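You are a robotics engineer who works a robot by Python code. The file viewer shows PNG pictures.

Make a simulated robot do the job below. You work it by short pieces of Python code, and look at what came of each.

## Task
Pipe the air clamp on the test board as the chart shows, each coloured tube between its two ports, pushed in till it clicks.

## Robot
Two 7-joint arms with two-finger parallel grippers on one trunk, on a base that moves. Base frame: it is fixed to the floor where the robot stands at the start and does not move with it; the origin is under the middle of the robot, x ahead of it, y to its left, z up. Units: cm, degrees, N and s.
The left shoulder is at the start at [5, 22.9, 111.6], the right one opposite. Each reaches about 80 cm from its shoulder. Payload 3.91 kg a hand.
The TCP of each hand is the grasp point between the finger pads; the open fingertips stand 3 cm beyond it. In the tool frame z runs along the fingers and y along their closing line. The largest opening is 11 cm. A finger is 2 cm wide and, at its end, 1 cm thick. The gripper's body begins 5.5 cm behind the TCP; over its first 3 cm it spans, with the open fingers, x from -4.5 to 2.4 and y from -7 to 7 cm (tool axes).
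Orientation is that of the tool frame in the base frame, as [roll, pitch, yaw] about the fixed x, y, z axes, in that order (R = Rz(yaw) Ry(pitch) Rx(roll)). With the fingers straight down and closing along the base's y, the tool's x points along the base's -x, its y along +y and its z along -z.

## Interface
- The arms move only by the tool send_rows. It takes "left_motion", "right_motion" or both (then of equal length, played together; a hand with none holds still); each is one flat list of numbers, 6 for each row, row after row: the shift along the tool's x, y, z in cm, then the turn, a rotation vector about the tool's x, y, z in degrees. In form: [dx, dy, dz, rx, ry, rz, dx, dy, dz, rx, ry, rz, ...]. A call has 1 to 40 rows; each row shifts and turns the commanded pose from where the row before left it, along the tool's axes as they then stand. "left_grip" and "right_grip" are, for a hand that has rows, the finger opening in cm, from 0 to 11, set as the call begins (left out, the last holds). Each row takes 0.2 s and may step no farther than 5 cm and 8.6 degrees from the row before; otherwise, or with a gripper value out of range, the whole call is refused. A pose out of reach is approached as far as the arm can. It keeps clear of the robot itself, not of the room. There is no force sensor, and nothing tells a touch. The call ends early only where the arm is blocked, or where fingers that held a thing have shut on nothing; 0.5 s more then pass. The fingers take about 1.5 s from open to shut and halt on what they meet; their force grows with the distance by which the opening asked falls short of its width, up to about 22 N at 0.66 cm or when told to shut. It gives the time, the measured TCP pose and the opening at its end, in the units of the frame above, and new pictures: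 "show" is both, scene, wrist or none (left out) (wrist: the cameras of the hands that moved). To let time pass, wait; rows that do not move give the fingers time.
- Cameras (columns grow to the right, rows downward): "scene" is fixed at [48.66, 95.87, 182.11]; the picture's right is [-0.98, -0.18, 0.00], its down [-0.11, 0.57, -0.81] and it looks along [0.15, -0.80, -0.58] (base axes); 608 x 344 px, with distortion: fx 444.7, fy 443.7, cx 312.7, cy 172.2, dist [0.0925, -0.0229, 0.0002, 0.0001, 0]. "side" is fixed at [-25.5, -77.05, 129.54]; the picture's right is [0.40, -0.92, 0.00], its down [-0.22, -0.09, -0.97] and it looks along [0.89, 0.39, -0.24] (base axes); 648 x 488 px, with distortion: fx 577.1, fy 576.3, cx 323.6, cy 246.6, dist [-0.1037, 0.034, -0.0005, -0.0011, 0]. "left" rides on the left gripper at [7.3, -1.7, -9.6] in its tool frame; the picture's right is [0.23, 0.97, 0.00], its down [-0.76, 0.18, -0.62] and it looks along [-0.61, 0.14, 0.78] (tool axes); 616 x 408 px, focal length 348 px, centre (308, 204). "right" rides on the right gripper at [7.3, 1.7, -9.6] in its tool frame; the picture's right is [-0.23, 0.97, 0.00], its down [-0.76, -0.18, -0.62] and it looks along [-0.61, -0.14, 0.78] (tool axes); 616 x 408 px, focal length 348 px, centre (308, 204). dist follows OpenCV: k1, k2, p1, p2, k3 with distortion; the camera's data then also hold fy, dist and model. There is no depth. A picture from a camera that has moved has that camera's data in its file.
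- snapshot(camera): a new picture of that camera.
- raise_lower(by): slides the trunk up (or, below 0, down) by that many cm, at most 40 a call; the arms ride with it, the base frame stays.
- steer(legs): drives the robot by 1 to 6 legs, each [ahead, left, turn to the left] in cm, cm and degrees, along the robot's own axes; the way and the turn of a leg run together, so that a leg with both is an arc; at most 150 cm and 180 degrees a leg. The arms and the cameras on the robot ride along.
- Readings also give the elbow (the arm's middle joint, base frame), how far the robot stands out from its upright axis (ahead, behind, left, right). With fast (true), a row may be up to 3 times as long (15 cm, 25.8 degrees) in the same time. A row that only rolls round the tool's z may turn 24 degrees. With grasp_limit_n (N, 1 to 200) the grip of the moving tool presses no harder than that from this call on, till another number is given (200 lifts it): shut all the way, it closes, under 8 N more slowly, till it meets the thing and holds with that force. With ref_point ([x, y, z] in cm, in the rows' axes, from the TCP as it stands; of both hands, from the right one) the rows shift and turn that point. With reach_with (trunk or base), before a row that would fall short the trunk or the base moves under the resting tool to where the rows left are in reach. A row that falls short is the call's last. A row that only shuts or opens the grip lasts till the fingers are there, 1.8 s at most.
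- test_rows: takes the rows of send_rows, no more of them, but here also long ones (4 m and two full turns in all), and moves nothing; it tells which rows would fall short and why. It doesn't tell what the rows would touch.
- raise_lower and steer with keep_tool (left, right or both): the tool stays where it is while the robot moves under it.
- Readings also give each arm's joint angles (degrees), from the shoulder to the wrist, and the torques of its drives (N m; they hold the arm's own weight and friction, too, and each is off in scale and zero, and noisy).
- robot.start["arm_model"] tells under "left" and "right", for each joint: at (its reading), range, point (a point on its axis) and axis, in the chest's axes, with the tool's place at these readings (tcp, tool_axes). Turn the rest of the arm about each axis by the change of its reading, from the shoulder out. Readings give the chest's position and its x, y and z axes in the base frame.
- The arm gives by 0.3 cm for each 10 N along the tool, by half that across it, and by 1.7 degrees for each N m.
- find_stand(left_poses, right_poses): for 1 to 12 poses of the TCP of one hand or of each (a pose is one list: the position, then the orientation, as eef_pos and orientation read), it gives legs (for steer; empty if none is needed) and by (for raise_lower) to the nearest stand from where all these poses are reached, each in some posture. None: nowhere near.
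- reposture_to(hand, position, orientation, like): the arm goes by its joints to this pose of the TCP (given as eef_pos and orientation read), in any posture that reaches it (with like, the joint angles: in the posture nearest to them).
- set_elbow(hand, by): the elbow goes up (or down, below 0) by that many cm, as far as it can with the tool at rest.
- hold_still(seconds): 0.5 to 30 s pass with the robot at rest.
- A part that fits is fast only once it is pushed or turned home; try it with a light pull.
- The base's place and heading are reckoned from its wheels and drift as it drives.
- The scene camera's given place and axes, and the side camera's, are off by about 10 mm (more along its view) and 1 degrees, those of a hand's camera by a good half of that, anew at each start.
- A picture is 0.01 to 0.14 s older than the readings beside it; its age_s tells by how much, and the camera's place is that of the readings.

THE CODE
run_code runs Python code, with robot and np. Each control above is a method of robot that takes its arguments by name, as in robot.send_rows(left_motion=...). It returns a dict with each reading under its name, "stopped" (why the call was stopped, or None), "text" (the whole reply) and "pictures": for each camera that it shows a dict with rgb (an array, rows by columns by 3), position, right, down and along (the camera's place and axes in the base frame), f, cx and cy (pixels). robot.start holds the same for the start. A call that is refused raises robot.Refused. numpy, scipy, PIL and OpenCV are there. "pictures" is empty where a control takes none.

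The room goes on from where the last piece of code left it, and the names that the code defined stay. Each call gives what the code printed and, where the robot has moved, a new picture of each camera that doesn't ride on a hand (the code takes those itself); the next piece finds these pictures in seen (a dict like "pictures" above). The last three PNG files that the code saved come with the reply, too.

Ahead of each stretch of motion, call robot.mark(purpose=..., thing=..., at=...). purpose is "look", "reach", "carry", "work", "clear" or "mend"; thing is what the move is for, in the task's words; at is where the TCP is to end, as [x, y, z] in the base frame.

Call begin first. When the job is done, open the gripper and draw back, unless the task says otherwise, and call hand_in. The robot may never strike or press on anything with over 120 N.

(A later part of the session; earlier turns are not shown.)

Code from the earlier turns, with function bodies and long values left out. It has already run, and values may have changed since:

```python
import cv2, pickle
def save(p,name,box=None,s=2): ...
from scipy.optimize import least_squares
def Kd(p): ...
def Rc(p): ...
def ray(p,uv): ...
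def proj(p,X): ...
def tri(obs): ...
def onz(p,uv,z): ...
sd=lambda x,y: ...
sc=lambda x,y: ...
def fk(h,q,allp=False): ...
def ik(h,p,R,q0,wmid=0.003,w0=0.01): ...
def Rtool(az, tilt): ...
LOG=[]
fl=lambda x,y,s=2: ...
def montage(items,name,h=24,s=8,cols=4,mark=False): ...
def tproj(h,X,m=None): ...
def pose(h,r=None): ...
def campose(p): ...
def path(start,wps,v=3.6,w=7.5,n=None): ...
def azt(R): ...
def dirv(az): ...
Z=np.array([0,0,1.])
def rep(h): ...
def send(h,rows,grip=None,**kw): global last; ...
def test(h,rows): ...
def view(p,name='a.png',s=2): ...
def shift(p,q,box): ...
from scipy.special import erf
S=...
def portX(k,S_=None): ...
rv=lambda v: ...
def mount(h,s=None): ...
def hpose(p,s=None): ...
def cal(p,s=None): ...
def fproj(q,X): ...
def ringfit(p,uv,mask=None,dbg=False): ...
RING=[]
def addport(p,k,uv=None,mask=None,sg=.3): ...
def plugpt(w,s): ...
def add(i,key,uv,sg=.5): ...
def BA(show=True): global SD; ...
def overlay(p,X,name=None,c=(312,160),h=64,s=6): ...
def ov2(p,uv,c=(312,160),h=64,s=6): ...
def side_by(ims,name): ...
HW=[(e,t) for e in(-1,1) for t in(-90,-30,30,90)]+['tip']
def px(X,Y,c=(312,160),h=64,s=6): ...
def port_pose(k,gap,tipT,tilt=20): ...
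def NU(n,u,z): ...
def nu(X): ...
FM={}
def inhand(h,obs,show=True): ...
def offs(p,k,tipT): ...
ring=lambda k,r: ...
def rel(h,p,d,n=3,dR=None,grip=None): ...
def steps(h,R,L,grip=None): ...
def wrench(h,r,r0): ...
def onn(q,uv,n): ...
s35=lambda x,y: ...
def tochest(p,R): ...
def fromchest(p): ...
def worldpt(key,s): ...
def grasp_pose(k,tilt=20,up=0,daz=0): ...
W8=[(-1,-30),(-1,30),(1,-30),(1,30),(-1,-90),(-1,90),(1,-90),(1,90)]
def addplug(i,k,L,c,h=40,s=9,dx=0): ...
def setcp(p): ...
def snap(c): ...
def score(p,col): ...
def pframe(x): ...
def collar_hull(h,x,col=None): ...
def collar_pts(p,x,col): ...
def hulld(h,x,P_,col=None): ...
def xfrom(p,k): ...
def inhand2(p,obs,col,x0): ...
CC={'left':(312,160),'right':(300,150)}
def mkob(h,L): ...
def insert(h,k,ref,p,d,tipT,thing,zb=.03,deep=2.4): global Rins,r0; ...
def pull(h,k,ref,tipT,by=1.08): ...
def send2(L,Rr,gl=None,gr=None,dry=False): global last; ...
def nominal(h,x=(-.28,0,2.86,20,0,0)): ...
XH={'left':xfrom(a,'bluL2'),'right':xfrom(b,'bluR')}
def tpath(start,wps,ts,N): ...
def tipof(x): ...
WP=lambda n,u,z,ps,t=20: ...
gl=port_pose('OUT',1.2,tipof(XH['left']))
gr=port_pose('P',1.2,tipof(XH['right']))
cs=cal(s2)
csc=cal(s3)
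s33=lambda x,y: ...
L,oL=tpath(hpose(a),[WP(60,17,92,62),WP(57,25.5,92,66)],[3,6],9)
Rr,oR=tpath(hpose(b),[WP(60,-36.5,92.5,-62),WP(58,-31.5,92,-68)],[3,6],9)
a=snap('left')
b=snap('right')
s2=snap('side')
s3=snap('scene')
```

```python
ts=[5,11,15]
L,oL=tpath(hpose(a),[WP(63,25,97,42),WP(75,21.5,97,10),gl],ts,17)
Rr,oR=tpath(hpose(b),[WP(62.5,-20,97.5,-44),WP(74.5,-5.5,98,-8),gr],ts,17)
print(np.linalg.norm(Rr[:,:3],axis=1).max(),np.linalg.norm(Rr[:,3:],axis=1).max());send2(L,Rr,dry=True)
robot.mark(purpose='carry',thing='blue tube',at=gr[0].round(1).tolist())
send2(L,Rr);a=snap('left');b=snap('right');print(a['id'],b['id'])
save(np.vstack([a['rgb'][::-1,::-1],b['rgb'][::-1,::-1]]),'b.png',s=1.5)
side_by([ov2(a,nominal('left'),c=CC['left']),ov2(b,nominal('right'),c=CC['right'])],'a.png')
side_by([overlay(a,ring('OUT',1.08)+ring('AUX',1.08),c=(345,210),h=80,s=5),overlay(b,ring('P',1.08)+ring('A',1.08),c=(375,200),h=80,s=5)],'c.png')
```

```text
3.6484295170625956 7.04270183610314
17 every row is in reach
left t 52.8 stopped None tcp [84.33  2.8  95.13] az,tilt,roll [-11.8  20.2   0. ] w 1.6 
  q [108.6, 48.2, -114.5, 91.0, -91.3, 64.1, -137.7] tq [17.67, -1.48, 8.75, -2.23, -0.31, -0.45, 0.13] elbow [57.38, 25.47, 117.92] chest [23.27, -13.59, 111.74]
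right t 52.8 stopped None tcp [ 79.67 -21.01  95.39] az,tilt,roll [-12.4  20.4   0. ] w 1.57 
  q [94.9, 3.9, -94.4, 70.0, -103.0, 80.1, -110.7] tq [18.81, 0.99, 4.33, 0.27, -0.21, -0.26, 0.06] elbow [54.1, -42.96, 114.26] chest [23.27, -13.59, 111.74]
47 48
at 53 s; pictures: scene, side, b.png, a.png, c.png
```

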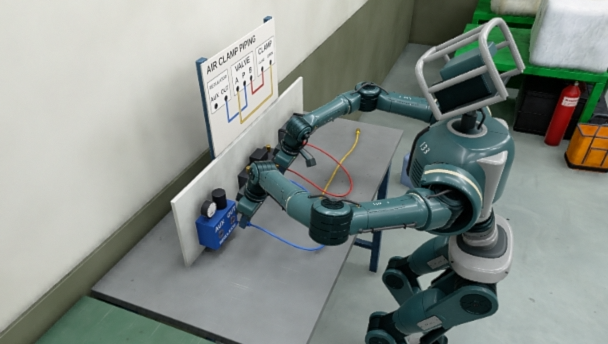

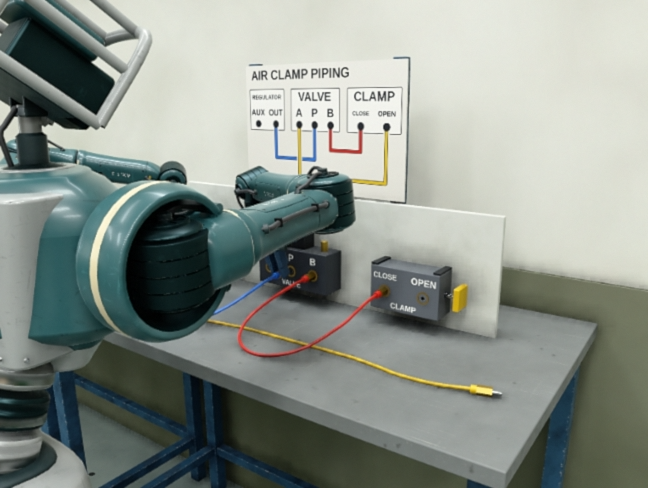

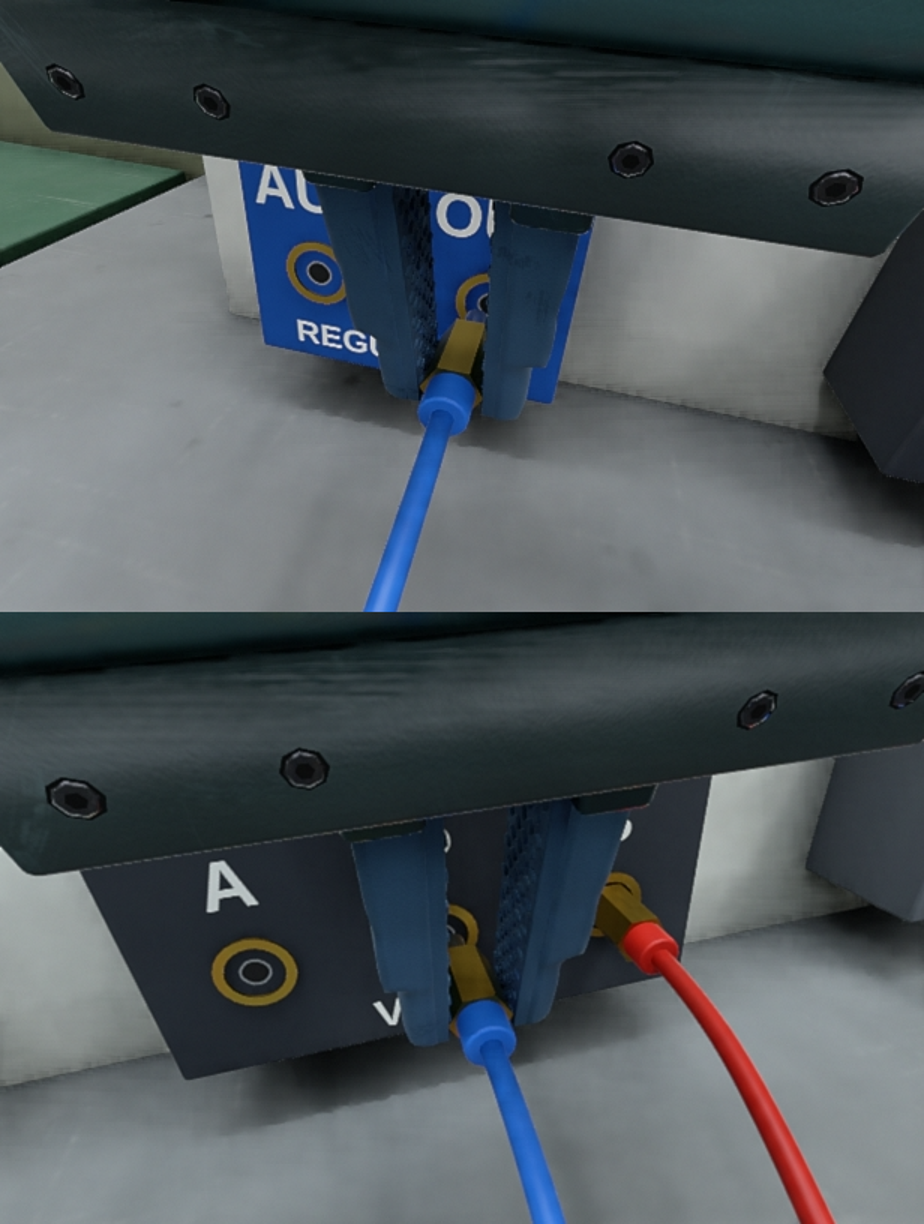

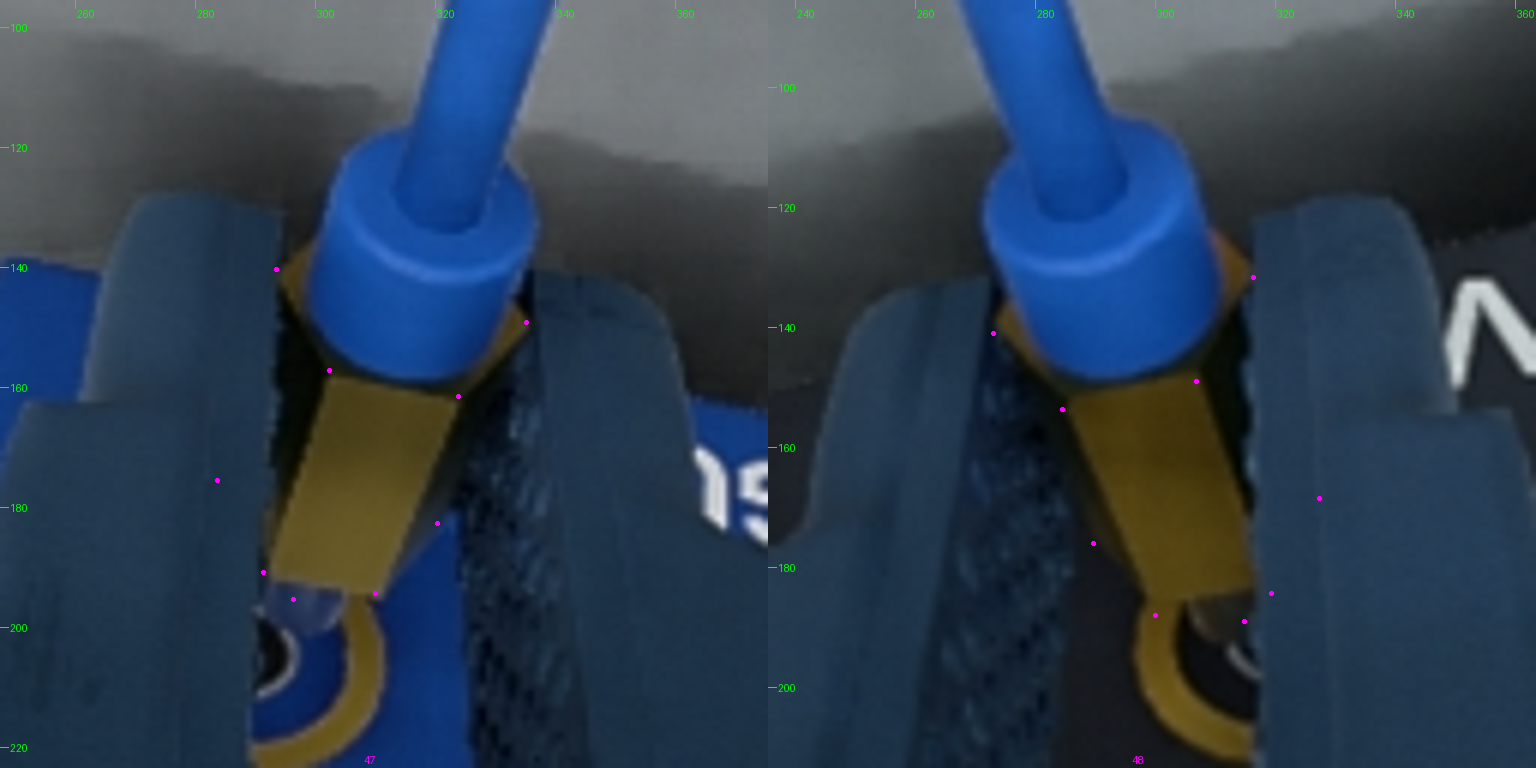

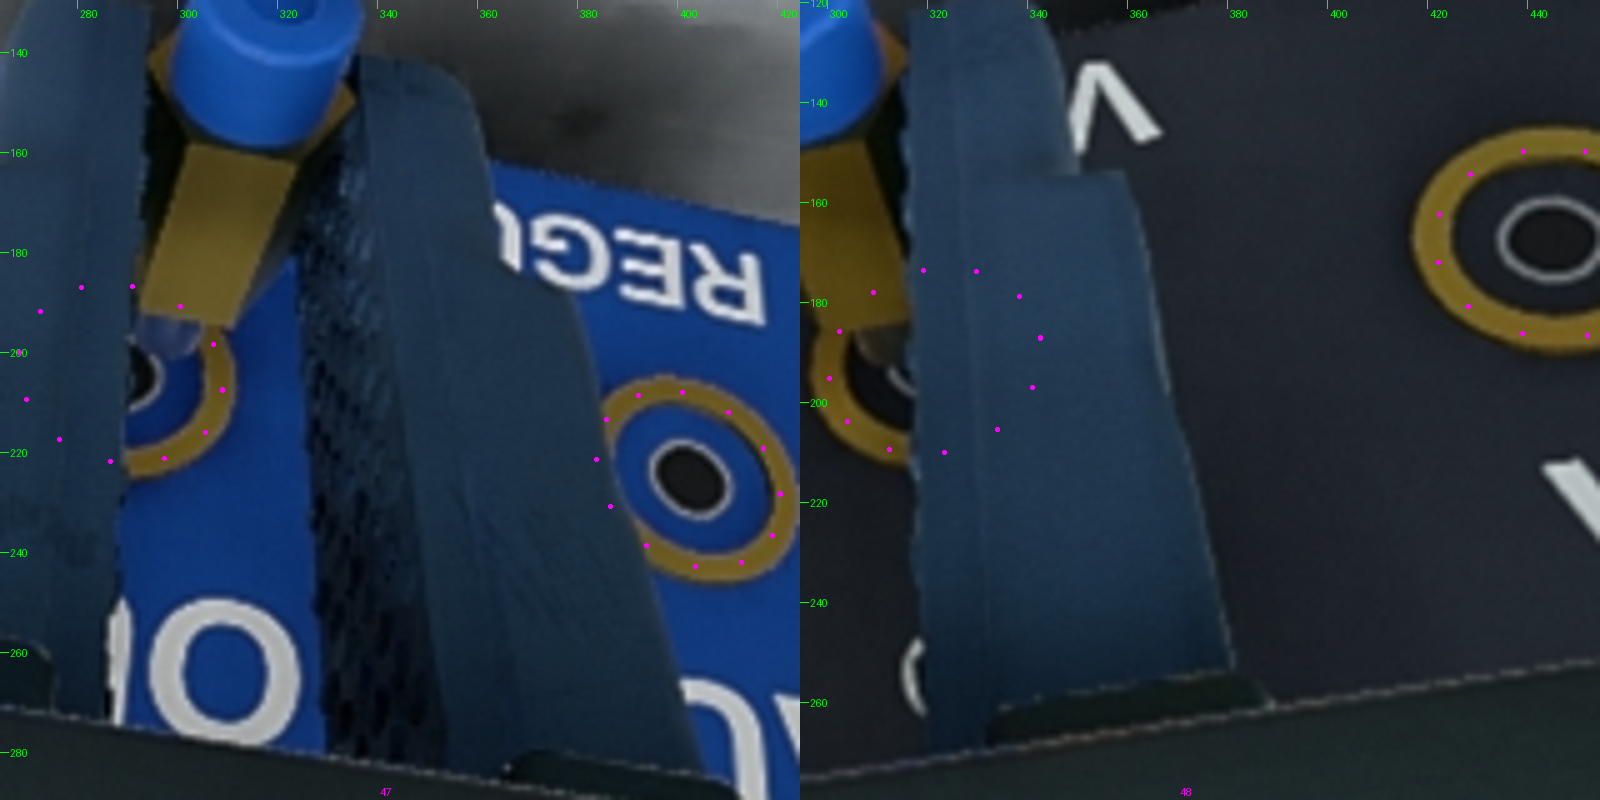

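```python
def mk(polys):
    m=np.ones((408,616),np.uint8)
    for q in polys:cv2.fillPoly(m,[np.array(q)],0)
    return m>0
PL=[[(262,123),(296,128),(289,280),(215,255)],[(333,138),(362,138),(368,183),(381,187),(409,285),(325,290),(321,180)],[(0,230),(616,323),(616,408),(0,408)]]
PR=[[(314,118),(345,113),(352,152),(362,152),(385,255),(317,270)],[(276,130),(245,130),(190,280),(280,285),(288,175)],[(0,315),(616,222),(616,408),(0,408)]]
FM.update(left=mk(PL),right=mk(PR),leftp=mk(PL+[[(285,120),(340,130),(340,160),(323,185),(313,197),(285,194)]]),rightp=mk(PR+[[(268,105),(320,105),(320,186),(298,188),(288,180),(268,140)]]))
def ringfit(p,uv,mask=None,dbg=False):
    q=cal(p);n=dirv(S['board'][0]);U=dirv(S['board'][0]+90)
    o,v=ray(q,uv);X=o+v*(S['board'][1]-n@o)/(n@v);dist=np.linalg.norm(X-o);pix=dist/q['f'];h=int(2.4/pix)
    yy,xx=np.mgrid[max(0,int(uv[1])-h):min(p['rgb'].shape[0],int(uv[1])+h+1),max(0,int(uv[0])-h):min(p['rgb'].shape[1],int(uv[0])+h+1)]
    K,d=Kd(q);w=cv2.undistortPoints(np.stack([xx,yy],-1).reshape(-1,1,2).astype(float),K,d)[:,0];V=np.c_[w,np.ones(len(w))]@q['RR'].T
    W=o+V*((S['board'][1]-n@o)/(V@n))[:,None]-X;ab=np.c_[W@U,W[:,2]];im=p['rgb'][yy,xx].reshape(-1,3).astype(float);g=im[:,0]-im[:,2]
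    m=(np.linalg.norm(ab,axis=1)<1.75)&(np.linalg.norm(ab,axis=1)>.65);full=m.sum()
    if mask is not None:m&=mask[yy,xx].ravel()
    ab=ab[m];g=g[m];fix=m.sum()<.6*full
    def f(x):
        r=np.linalg.norm(ab-x[:2],axis=1);sg=pix*1.2;rr=S['rr'][0] if fix else x[2]
        return np.r_[x[3]+x[4]*.5*(erf((r-rr+x[5])/sg)-erf((r-rr-x[5])/sg))-g,x[2]-S['rr'][0]]
    s=least_squares(f,[0,0,1.09,np.percentile(g,20),np.percentile(g,90)-np.percentile(g,20),.17],loss='soft_l1',f_scale=8)
    C=X+U*s.x[0]+Z*s.x[1];return fproj(q,C),s.x[2]/np.linalg.norm(C-o)
addport(a,'AUX',None,FM['left'],sg=.2);addport(a,'OUT',None,FM['leftp'],sg=.3);RING.pop()
addport(b,'A',None,FM['right'],sg=.2);addport(b,'P',None,FM['rightp'],sg=.3);RING.pop()
BA(['left','right','board','AUX','OUT','A','P','B','e47','e48'])
W6=W8[:6]
obL=mkob('left',zip(W6,[(329,374),(459,399),(269,581),(381,600),(277,275),(529,324)]))
obR=mkob('right',[(w,(x-768,y)) for w,(x,y) in zip(W6,[(1068,396),(1199,370),(1147,603),(1261,582),(995,321),(1253,269)])])
tL,xL,i1=inhand2(a,obL,'blu',XH['left']);tR,xR,i2=inhand2(b,obR,'blu',XH['right']);side_by([i1,i2],'a.png')
dL=offs(a,'OUT',tL);dR=offs(b,'P',tR)
```

```text
47 AUX [402.27 224.91] [402.97 224.94] 1.093
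47 OUT [288.92 203.74] [288.08 203.58] 1.089
48 A [445.46 167.53] [445.14 166.55] 1.09
48 P [321.26 191.21] [321.22 190.34] 1.087
left [0.113, -0.102, -0.297, 0.144, 0.063, -0.135] +- [0.04 0.03 0.06 0.13 0.1  0.06]
right [-0.275, 0.35, 0.117, -0.871, -0.383, 0.116] +- [0.03 0.03 0.06 0.11 0.12 0.07]
board [-12.023, 86.928, 92.423] +- [0.07 0.05 0.06]
AUX [26.49] +- [0.13]
OUT [20.095] +- [0.12]
A [2.311] +- [0.11]
P [-3.689] +- [0.11]
B [-9.696] +- [0.11]
e47 [0.021, 0.021, -0.014, 0.006, -0.001, -0.004] +- [0.07 0.05 0.05 0.08 0.08 0.08]
e48 [0.016, -0.005, 0.036, 0.006, -0.004, -0.004] +- [0.06 0.04 0.05 0.08 0.08 0.08]
rms 0.4703542540591916 []
inhand [-0.29  0.03  2.82 19.36 -0.68 -0.08] +- [0.04 0.01 0.06 0.54 0.33 0.76] tip [-2.76  0.06  3.68] rms 0.37
inhand [-0.3  -0.04  3.05 20.35  1.4  -0.71] +- [0.04 0.02 0.06 0.54 0.38 0.8 ] tip [-2.75 -0.11  3.95] rms 0.63
port - tip (n,u,z) [ 1.15 -0.29 -0.23] hand [-11.83  20.22  -0.03] tcp [84.35  2.81 95.16]
port - tip (n,u,z) [ 0.74  0.29 -0.21] hand [-12.38  20.41   0.01] tcp [ 79.63 -20.89  95.38]
at 53 s; pictures: a.png
```

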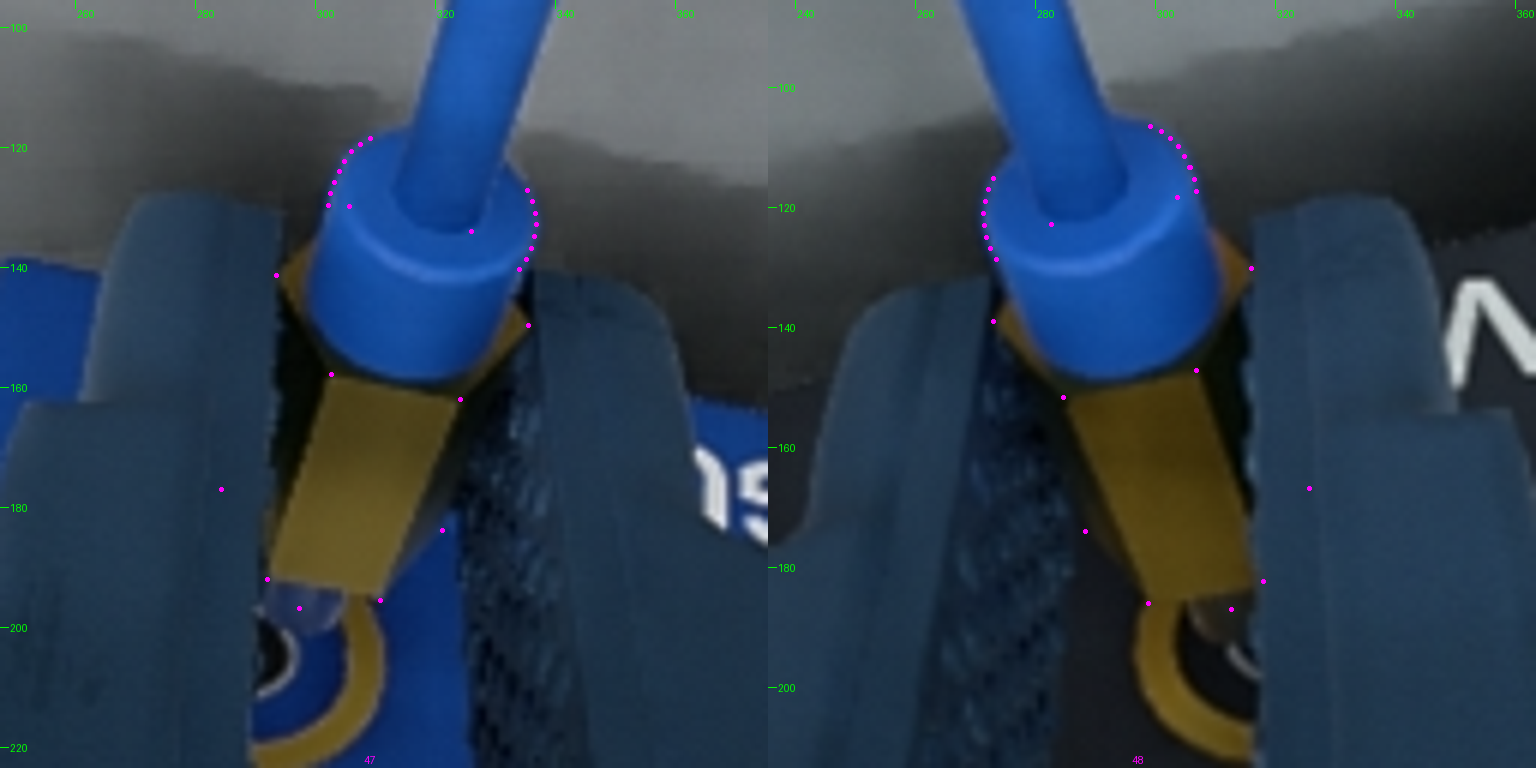

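```python
b=insert('right','P','A',b,dR,tR,'blue tube into valve port P',zb=.05,deep=2.5)
side_by([ov2(b,[uv for w,uv in obR],c=CC['right']),overlay(b,ring('P',1.08),c=(310,170))],'a.png')
```

```text
right t 53.8 stopped None tcp [ 80.73 -21.    95.09] az,tilt,roll [-12.   20.1  -0. ] w 1.57 
  q [94.2, 2.1, -94.4, 65.1, -102.6, 79.4, -114.0] tq [20.17, 0.0, 4.58, -0.32, -0.53, -0.94, 0.0] elbow [53.97, -41.73, 113.97] chest [23.24, -13.59, 111.74]
F [3.19 2.48 0.46]
49 A [445.29 160.41] [445.38 157.91] 1.1
rms 0.46890568136780697 []
port - tip (n,u,z) [-0.43  0.1   0.08] hand [-12.06  20.08  -0.03] tcp [ 80.82 -20.97  95.11]
right t 55.1 stopped None tcp [ 81.96 -21.09  95.17] az,tilt,roll [-12.1   19.1   -0.28] w 1.57 
  q [93.9, 0.0, -94.1, 59.3, -101.4, 79.4, -117.9] tq [23.14, 1.82, 4.42, -2.82, -2.17, -3.64, -0.06] elbow [54.61, -40.92, 113.73] chest [23.09, -13.57, 111.74]
F [19.87  9.69 -1.58]
50 A [444.68 144.53] [448.49 142.06] 1.092
rms 0.46805818502999563 []
port - tip (n,u,z) [-1.55  0.09  0.11] hand [-12.11  19.13  -0.24] tcp [ 81.97 -21.18  95.13]
at 55 s; pictures: scene, side, a.png
```

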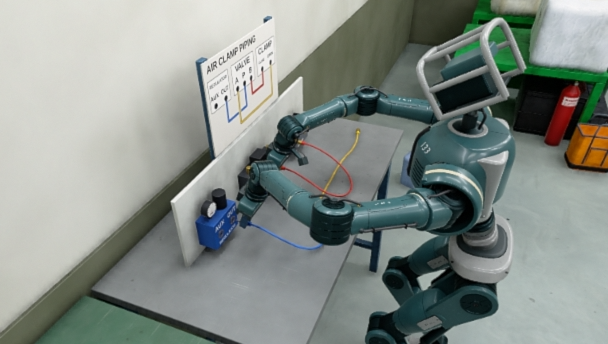

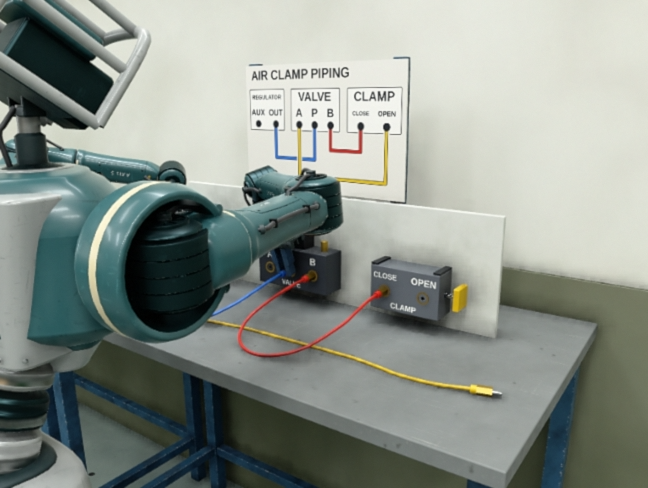

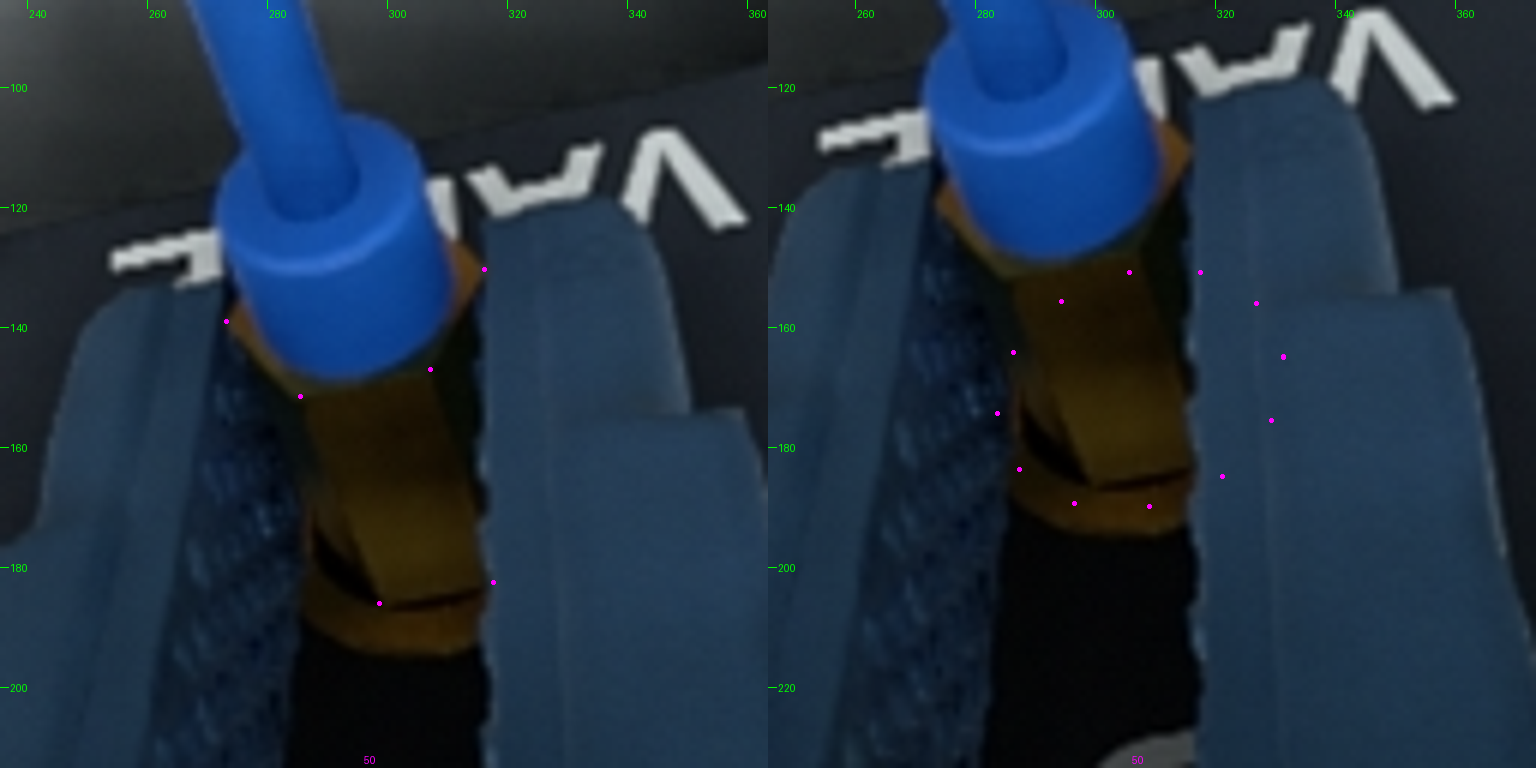

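```python
b0=b;b=pull('right','P','A',tR,by=1.15)
side_by([ov2(b0,[uv for w,uv in obR],c=CC['right'],s=4),ov2(b,[uv for w,uv in obR],c=CC['right'],s=4)],'a.png')
s2=snap('side');overlay(s2,[worldpt(('plug','yelR',w),S) for w in ['c','tip']],c=(485,390),h=30,s=9).save('b.png')
```

```text
right t 55.8 stopped None tcp [ 81.88 -21.3   94.97] az,tilt,roll [-11.99  20.5    0.28] w 1.57 
  q [94.1, 1.5, -94.4, 62.8, -102.7, 78.5, -115.6] tq [19.33, -1.45, 4.34, 1.36, 0.48, 0.47, 0.08] elbow [54.23, -41.7, 113.73] chest [23.41, -13.5, 111.72]
F [-6.31 -1.44  2.11]
51 A [449.24 144.73] [448.48 141.58] 1.089
rms 0.46763533236988436 []
port - tip (n,u,z) [-1.58  0.08  0.12] hand [-12.01  20.45   0.3 ] tcp [ 81.92 -21.2   95.03]
at 56 s; pictures: scene, side, a.png, b.png
```

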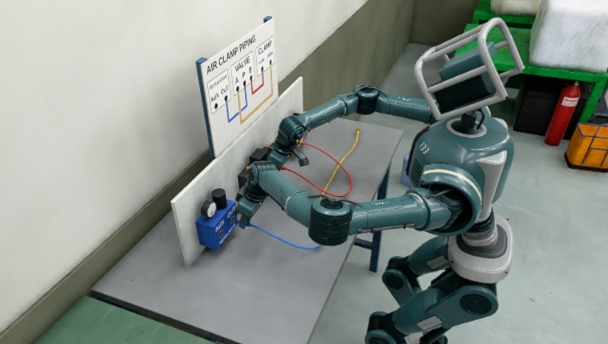

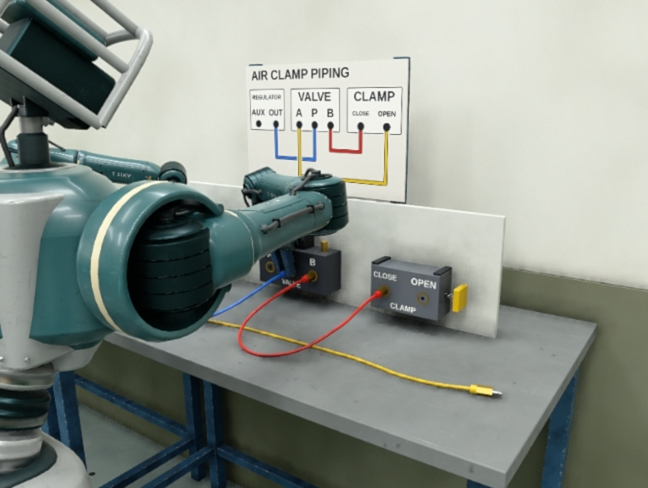

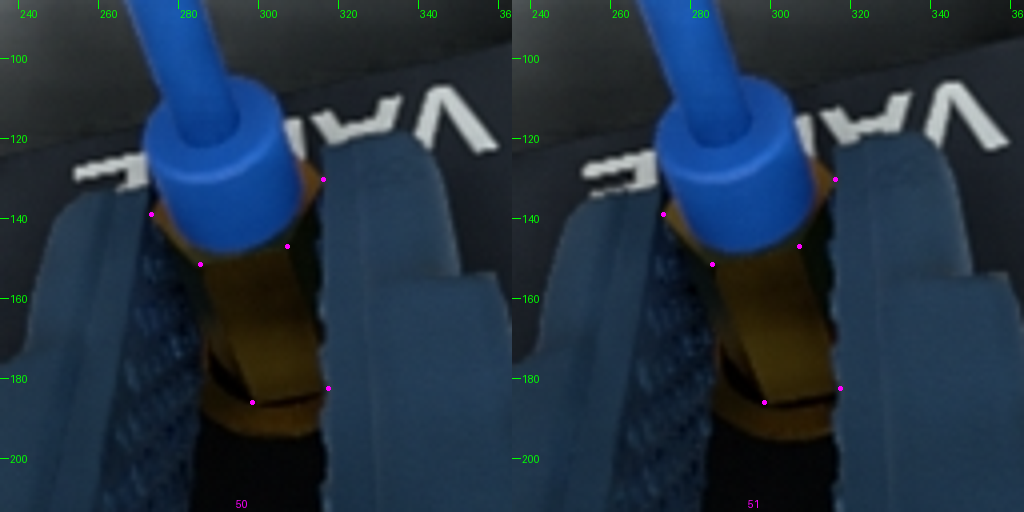

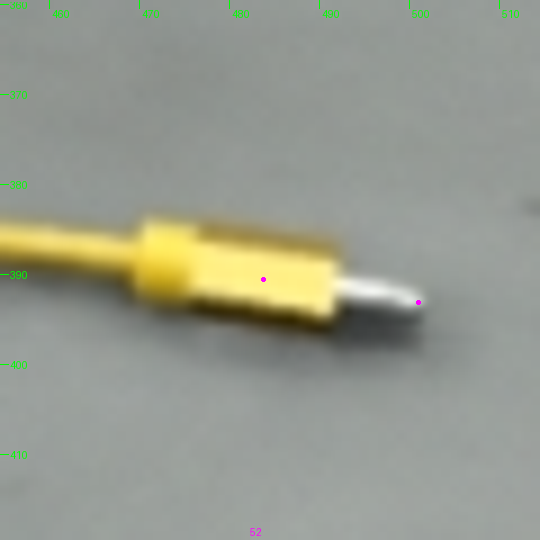

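```python
az0=S['board'][0];g=grasp_pose('yelR',up=4.5);st=hpose(b)
rows=np.vstack([np.zeros(6),path(st,[(st[0]+NU(-2.5,-.3,3.8),st[1]),WP(75,-28,98.8,-38),g],v=3.8)]);test('right',rows)
robot.mark(purpose='clear',thing='blue tube',at=g[0].round(1).tolist())
send('right',rows,grip=3.8);a=snap('left')
addport(a,'AUX',None,FM['left'],sg=.2);addport(a,'OUT',None,FM['leftp'],sg=.3);RING.pop();BA(['e%d'%a['id']])
dL=offs(a,'OUT',tL)
side_by([ov2(a,[uv for w,uv in obL],c=CC['left']),overlay(a,ring('OUT',1.08),c=(300,190))],'a.png')
```

```text
18 every row is in reach
right t 60.5 stopped None tcp [ 56.88 -66.78  93.28] az,tilt,roll [-86.87  20.1   -0.19] w 3.77 
  q [96.7, 76.0, -98.8, 105.4, -108.5, 92.7, -74.8] tq [10.09, -1.11, 4.36, 0.25, -0.22, 0.05, 0.06] elbow [27.55, -68.02, 112.4] chest [23.24, -13.56, 111.66]
53 AUX [402.7  225.21] [402.5  225.06] 1.093
53 OUT [288.26 203.72] [287.8  203.67] 1.09
e53 [0.017, 0.015, -0.007, 0.009, -0.002, -0.006] +- [0.06 0.05 0.04 0.08 0.08 0.08]
rms 0.4655279424469714 []
port - tip (n,u,z) [ 1.19 -0.3  -0.25] hand [-11.79  20.22  -0.07] tcp [84.29  2.83 95.16]
at 60 s; pictures: scene, side, a.png
```

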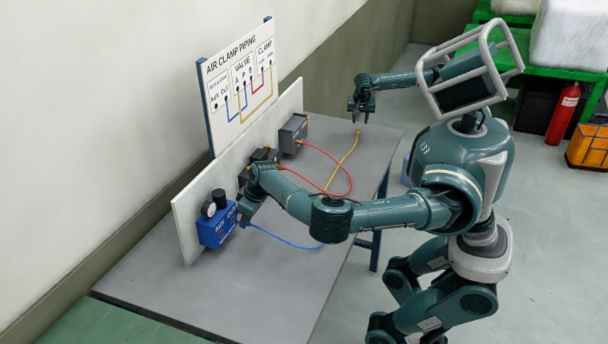

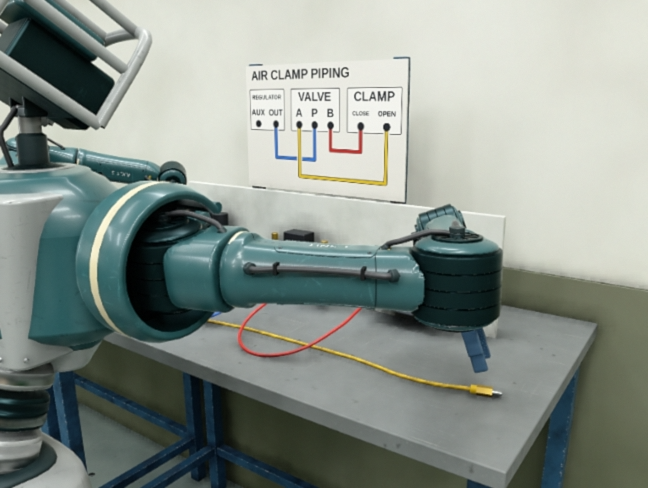

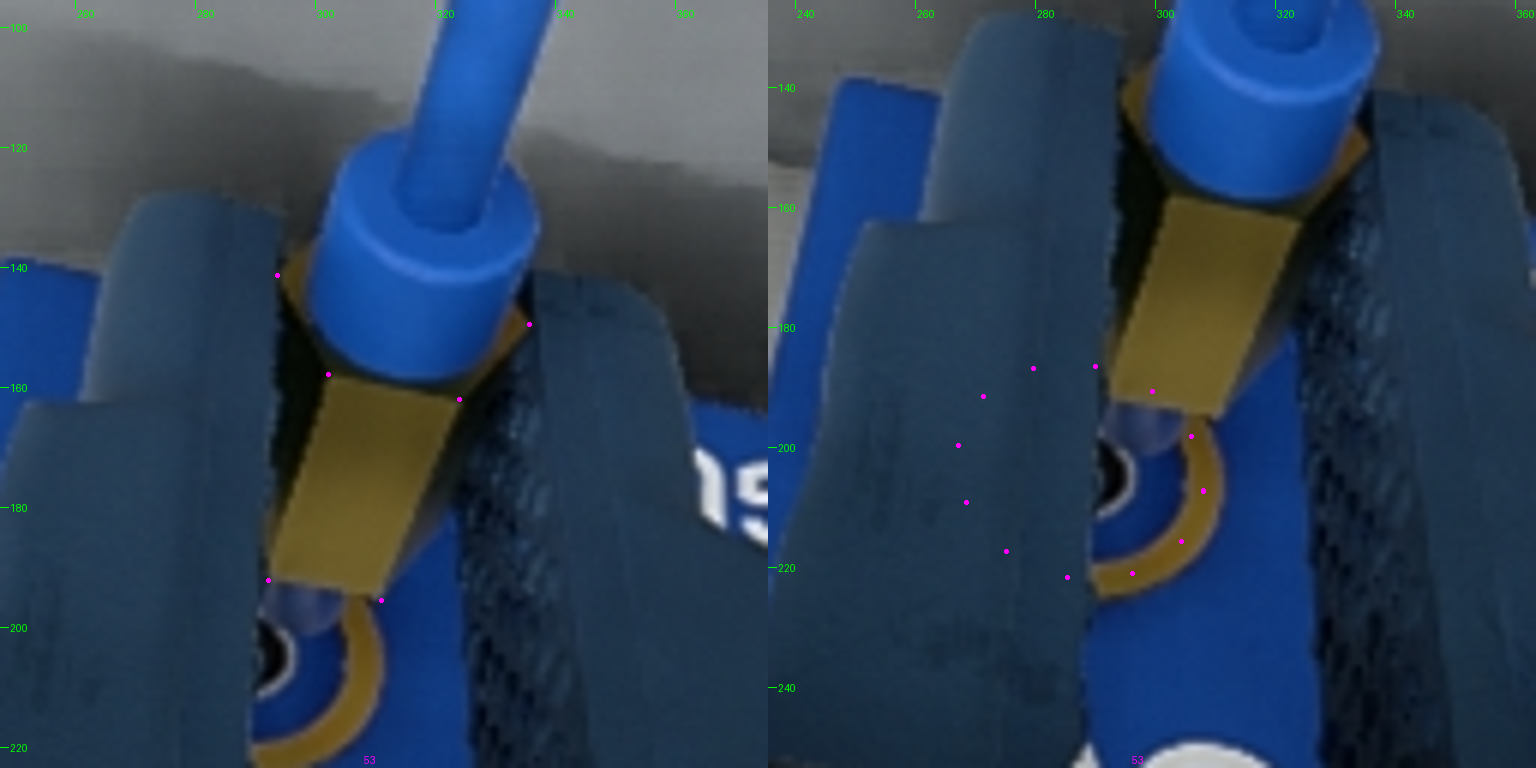

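```python
a=insert('left','OUT','AUX',a,dL,tL,'blue tube into regulator port OUT',zb=.02,deep=2.5)
side_by([ov2(a,[uv for w,uv in obL],c=CC['left']),overlay(a,ring('OUT',1.08),c=(310,170))],'a.png')
```

```text
left t 61.5 stopped None tcp [85.77  2.24 94.9 ] az,tilt,roll [-11.6  20.   -0. ] w 1.6 
  q [108.2, 45.0, -115.5, 86.4, -89.4, 63.0, -139.3] tq [19.27, -2.06, 9.09, -1.91, -0.24, -1.03, -0.02] elbow [58.29, 24.32, 118.34] chest [23.22, -13.53, 111.66]
F [ 2.01 -2.03  0.23]
54 AUX [419.75 214.89] [421.85 216.33] 1.093
rms 0.46449699861375876 []
port - tip (n,u,z) [-0.4  -0.02 -0.  ] hand [-11.6   20.06   0.02] tcp [85.8   2.23 94.91]
left t 62.8 stopped None tcp [86.99  1.93 94.87] az,tilt,roll [-11.57  19.     0.09] w 1.6 
  q [106.8, 42.3, -114.6, 80.9, -87.2, 64.1, -142.5] tq [22.74, -3.09, 11.83, -6.38, -2.17, -4.5, 0.01] elbow [58.74, 22.91, 118.02] chest [22.92, -13.53, 111.72]
F [25.16 -3.88 -0.91]
55 AUX [435.05 203.85] [433.8  204.58] 1.096
rms 0.46380173168671157 []
port - tip (n,u,z) [-1.57 -0.03  0.02] hand [-11.58  18.99   0.1 ] tcp [86.99  1.96 94.96]
at 63 s; pictures: scene, side, a.png
```

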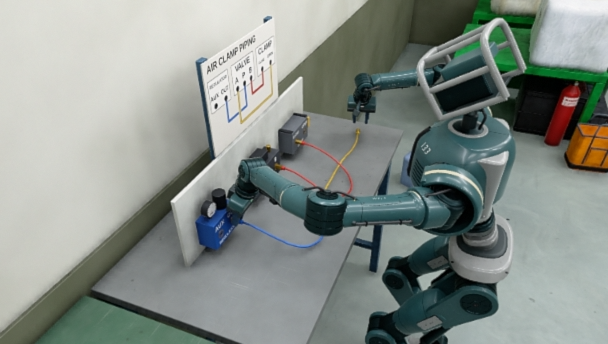

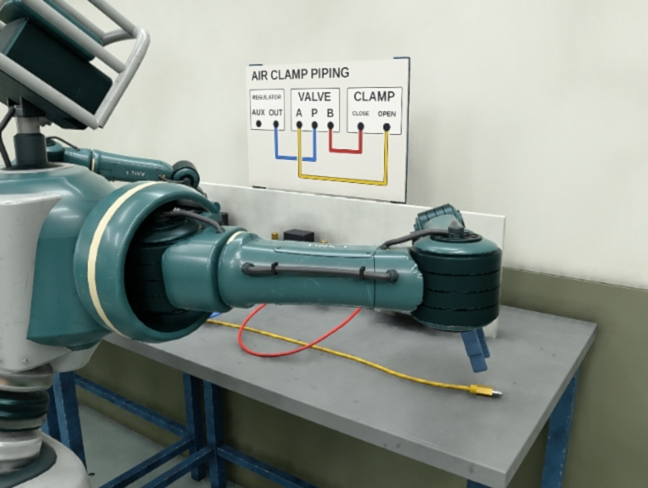

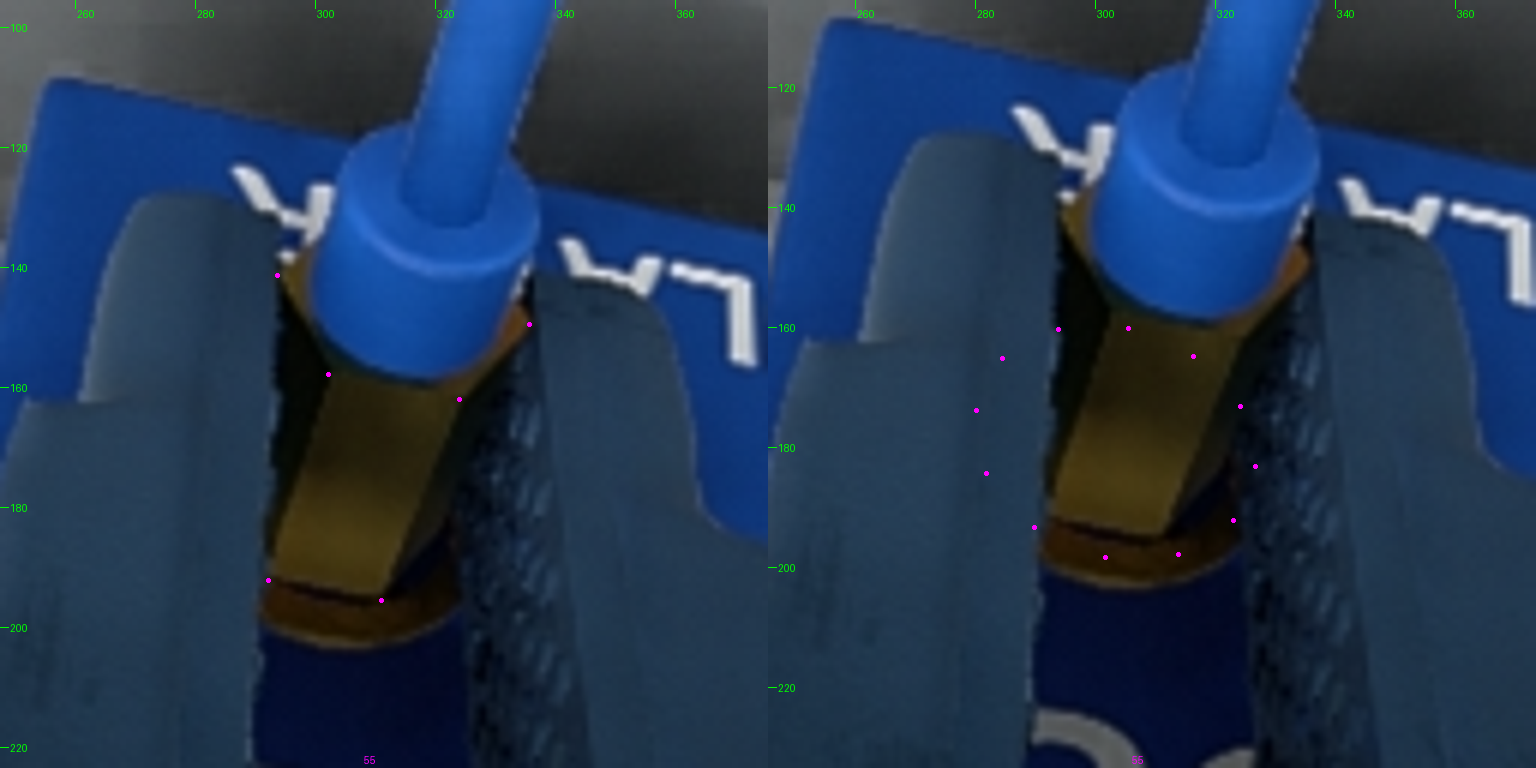

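```python
a0=a;a=pull('left','OUT','AUX',tL,by=1.17)
side_by([ov2(a0,[uv for w,uv in obL],c=CC['left'],s=4),ov2(a,[uv for w,uv in obL],c=CC['left'],s=4)],'a.png')
q=cal(LOG[39]);c_=onz(q,fl(338,331,1),S['zp'][0]);t_=onz(q,fl(298,298,1),S['zp'][0]);print(nu(c_),np.degrees(np.arctan2(*(t_-c_)[1::-1])))
S['yelL2']=np.r_[c_[:2],np.degrees(np.arctan2(*(t_-c_)[1::-1]))]
s3=snap('scene');overlay(s3,[worldpt(('plug','yelL2',w),S) for w in ['c','tip']],c=(300,215),h=70,s=6).save('b.png')
print([nu(onz(cal(s3),p,85.3)).round(1).tolist() for p in[(290,245),(305,247),(317,243),(323,236)]])
```

```text
left t 63.5 stopped None tcp [86.9   1.87 94.8 ] az,tilt,roll [-11.47  20.4    0.09] w 1.6 
  q [107.3, 43.6, -114.8, 83.6, -89.2, 62.9, -140.4] tq [17.45, -2.6, 8.47, 1.41, 0.97, -0.77, -0.06] elbow [58.68, 23.39, 117.82] chest [23.34, -13.55, 111.64]
F [-3.44 -6.4  -2.02]
56 AUX [435.28 205.29] [433.67 205.34] 1.095
rms 0.4629176794105932 []
port - tip (n,u,z) [-1.57 -0.03  0.03] hand [-11.47  20.39   0.14] tcp [86.92  1.96 94.87]
[65.57  6.16 85.64] 98.15932491678929
[[69.7, 17.2, 85.3], [65.1, 16.3, 85.3], [62.4, 13.4, 85.3], [61.8, 9.9, 85.3]]
at 63 s; pictures: scene, side, a.png, b.png
```

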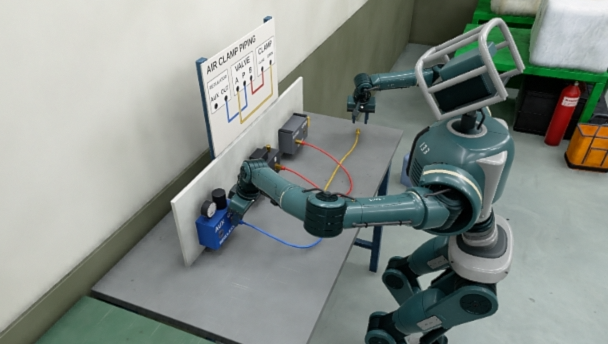

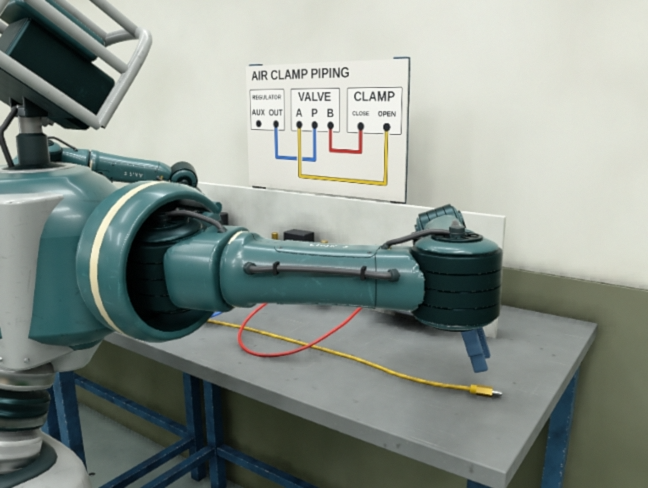

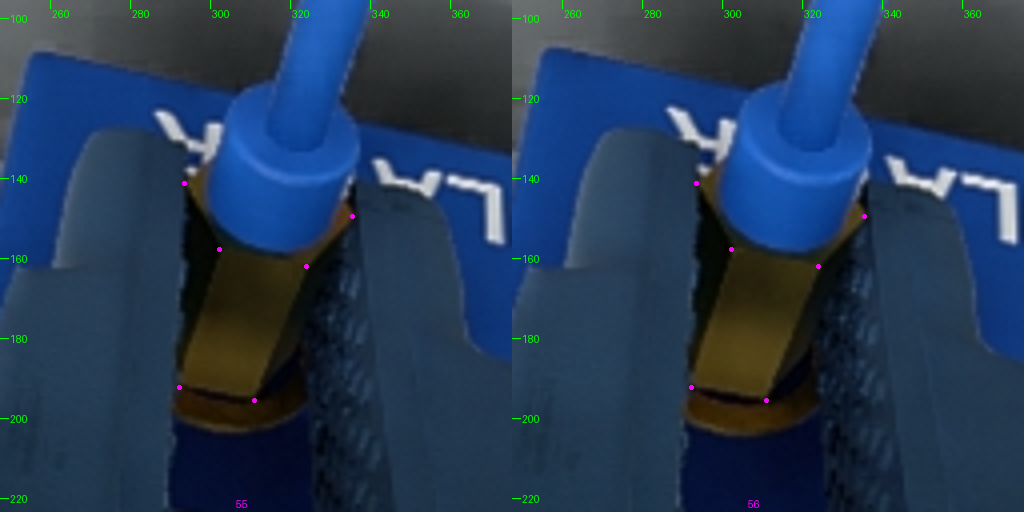

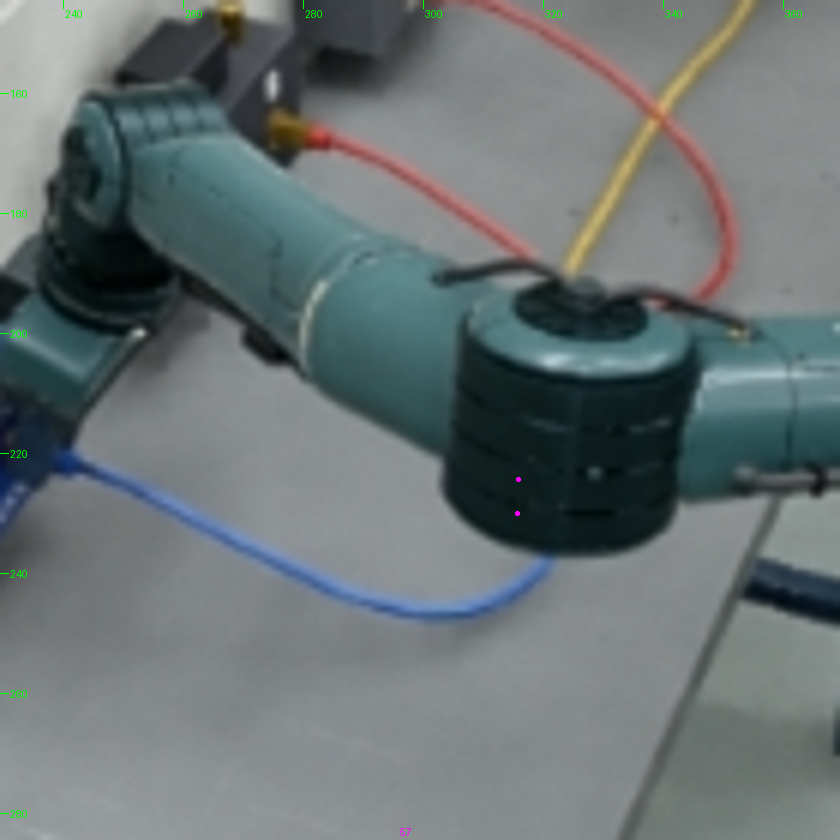

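```python
az0=S['board'][0];g=grasp_pose('yelL2',up=4.8);st=hpose(a)
rows=np.vstack([np.zeros(6),path(st,[(st[0]+NU(-2.5,-.2,3.6),st[1]),WP(73,12,97.8,55),g],v=3.5,w=8.2)]);test('left',rows)
robot.mark(purpose='clear',thing='blue tube',at=g[0].round(1).tolist())
send('left',rows,grip=3.0);a=snap('left');b=snap('right');print(a['id'],b['id']);view(a,'b.png',1.5)
side_by([overlay(a,[worldpt(('plug','yelL2',w),S) for w in HW],c=(312,85),h=45,s=8),overlay(b,[worldpt(('plug','yelR',w),S) for w in HW],c=(308,80),h=45,s=8)],'a.png')
```

```text
22 every row is in reach
left t 68.5 stopped None tcp [65.25 -8.76 93.19] az,tilt,roll [-262.23   19.9     0.19] w 2.98 
  q [111.9, 21.9, -117.3, 103.4, -72.5, 87.9, 1.7] tq [16.72, -0.56, 7.58, -2.87, -0.05, 0.24, 0.04] elbow [61.44, 12.54, 121.77] chest [23.24, -13.59, 111.49]
58 59
at 69 s; pictures: scene, side, b.png, a.png
```

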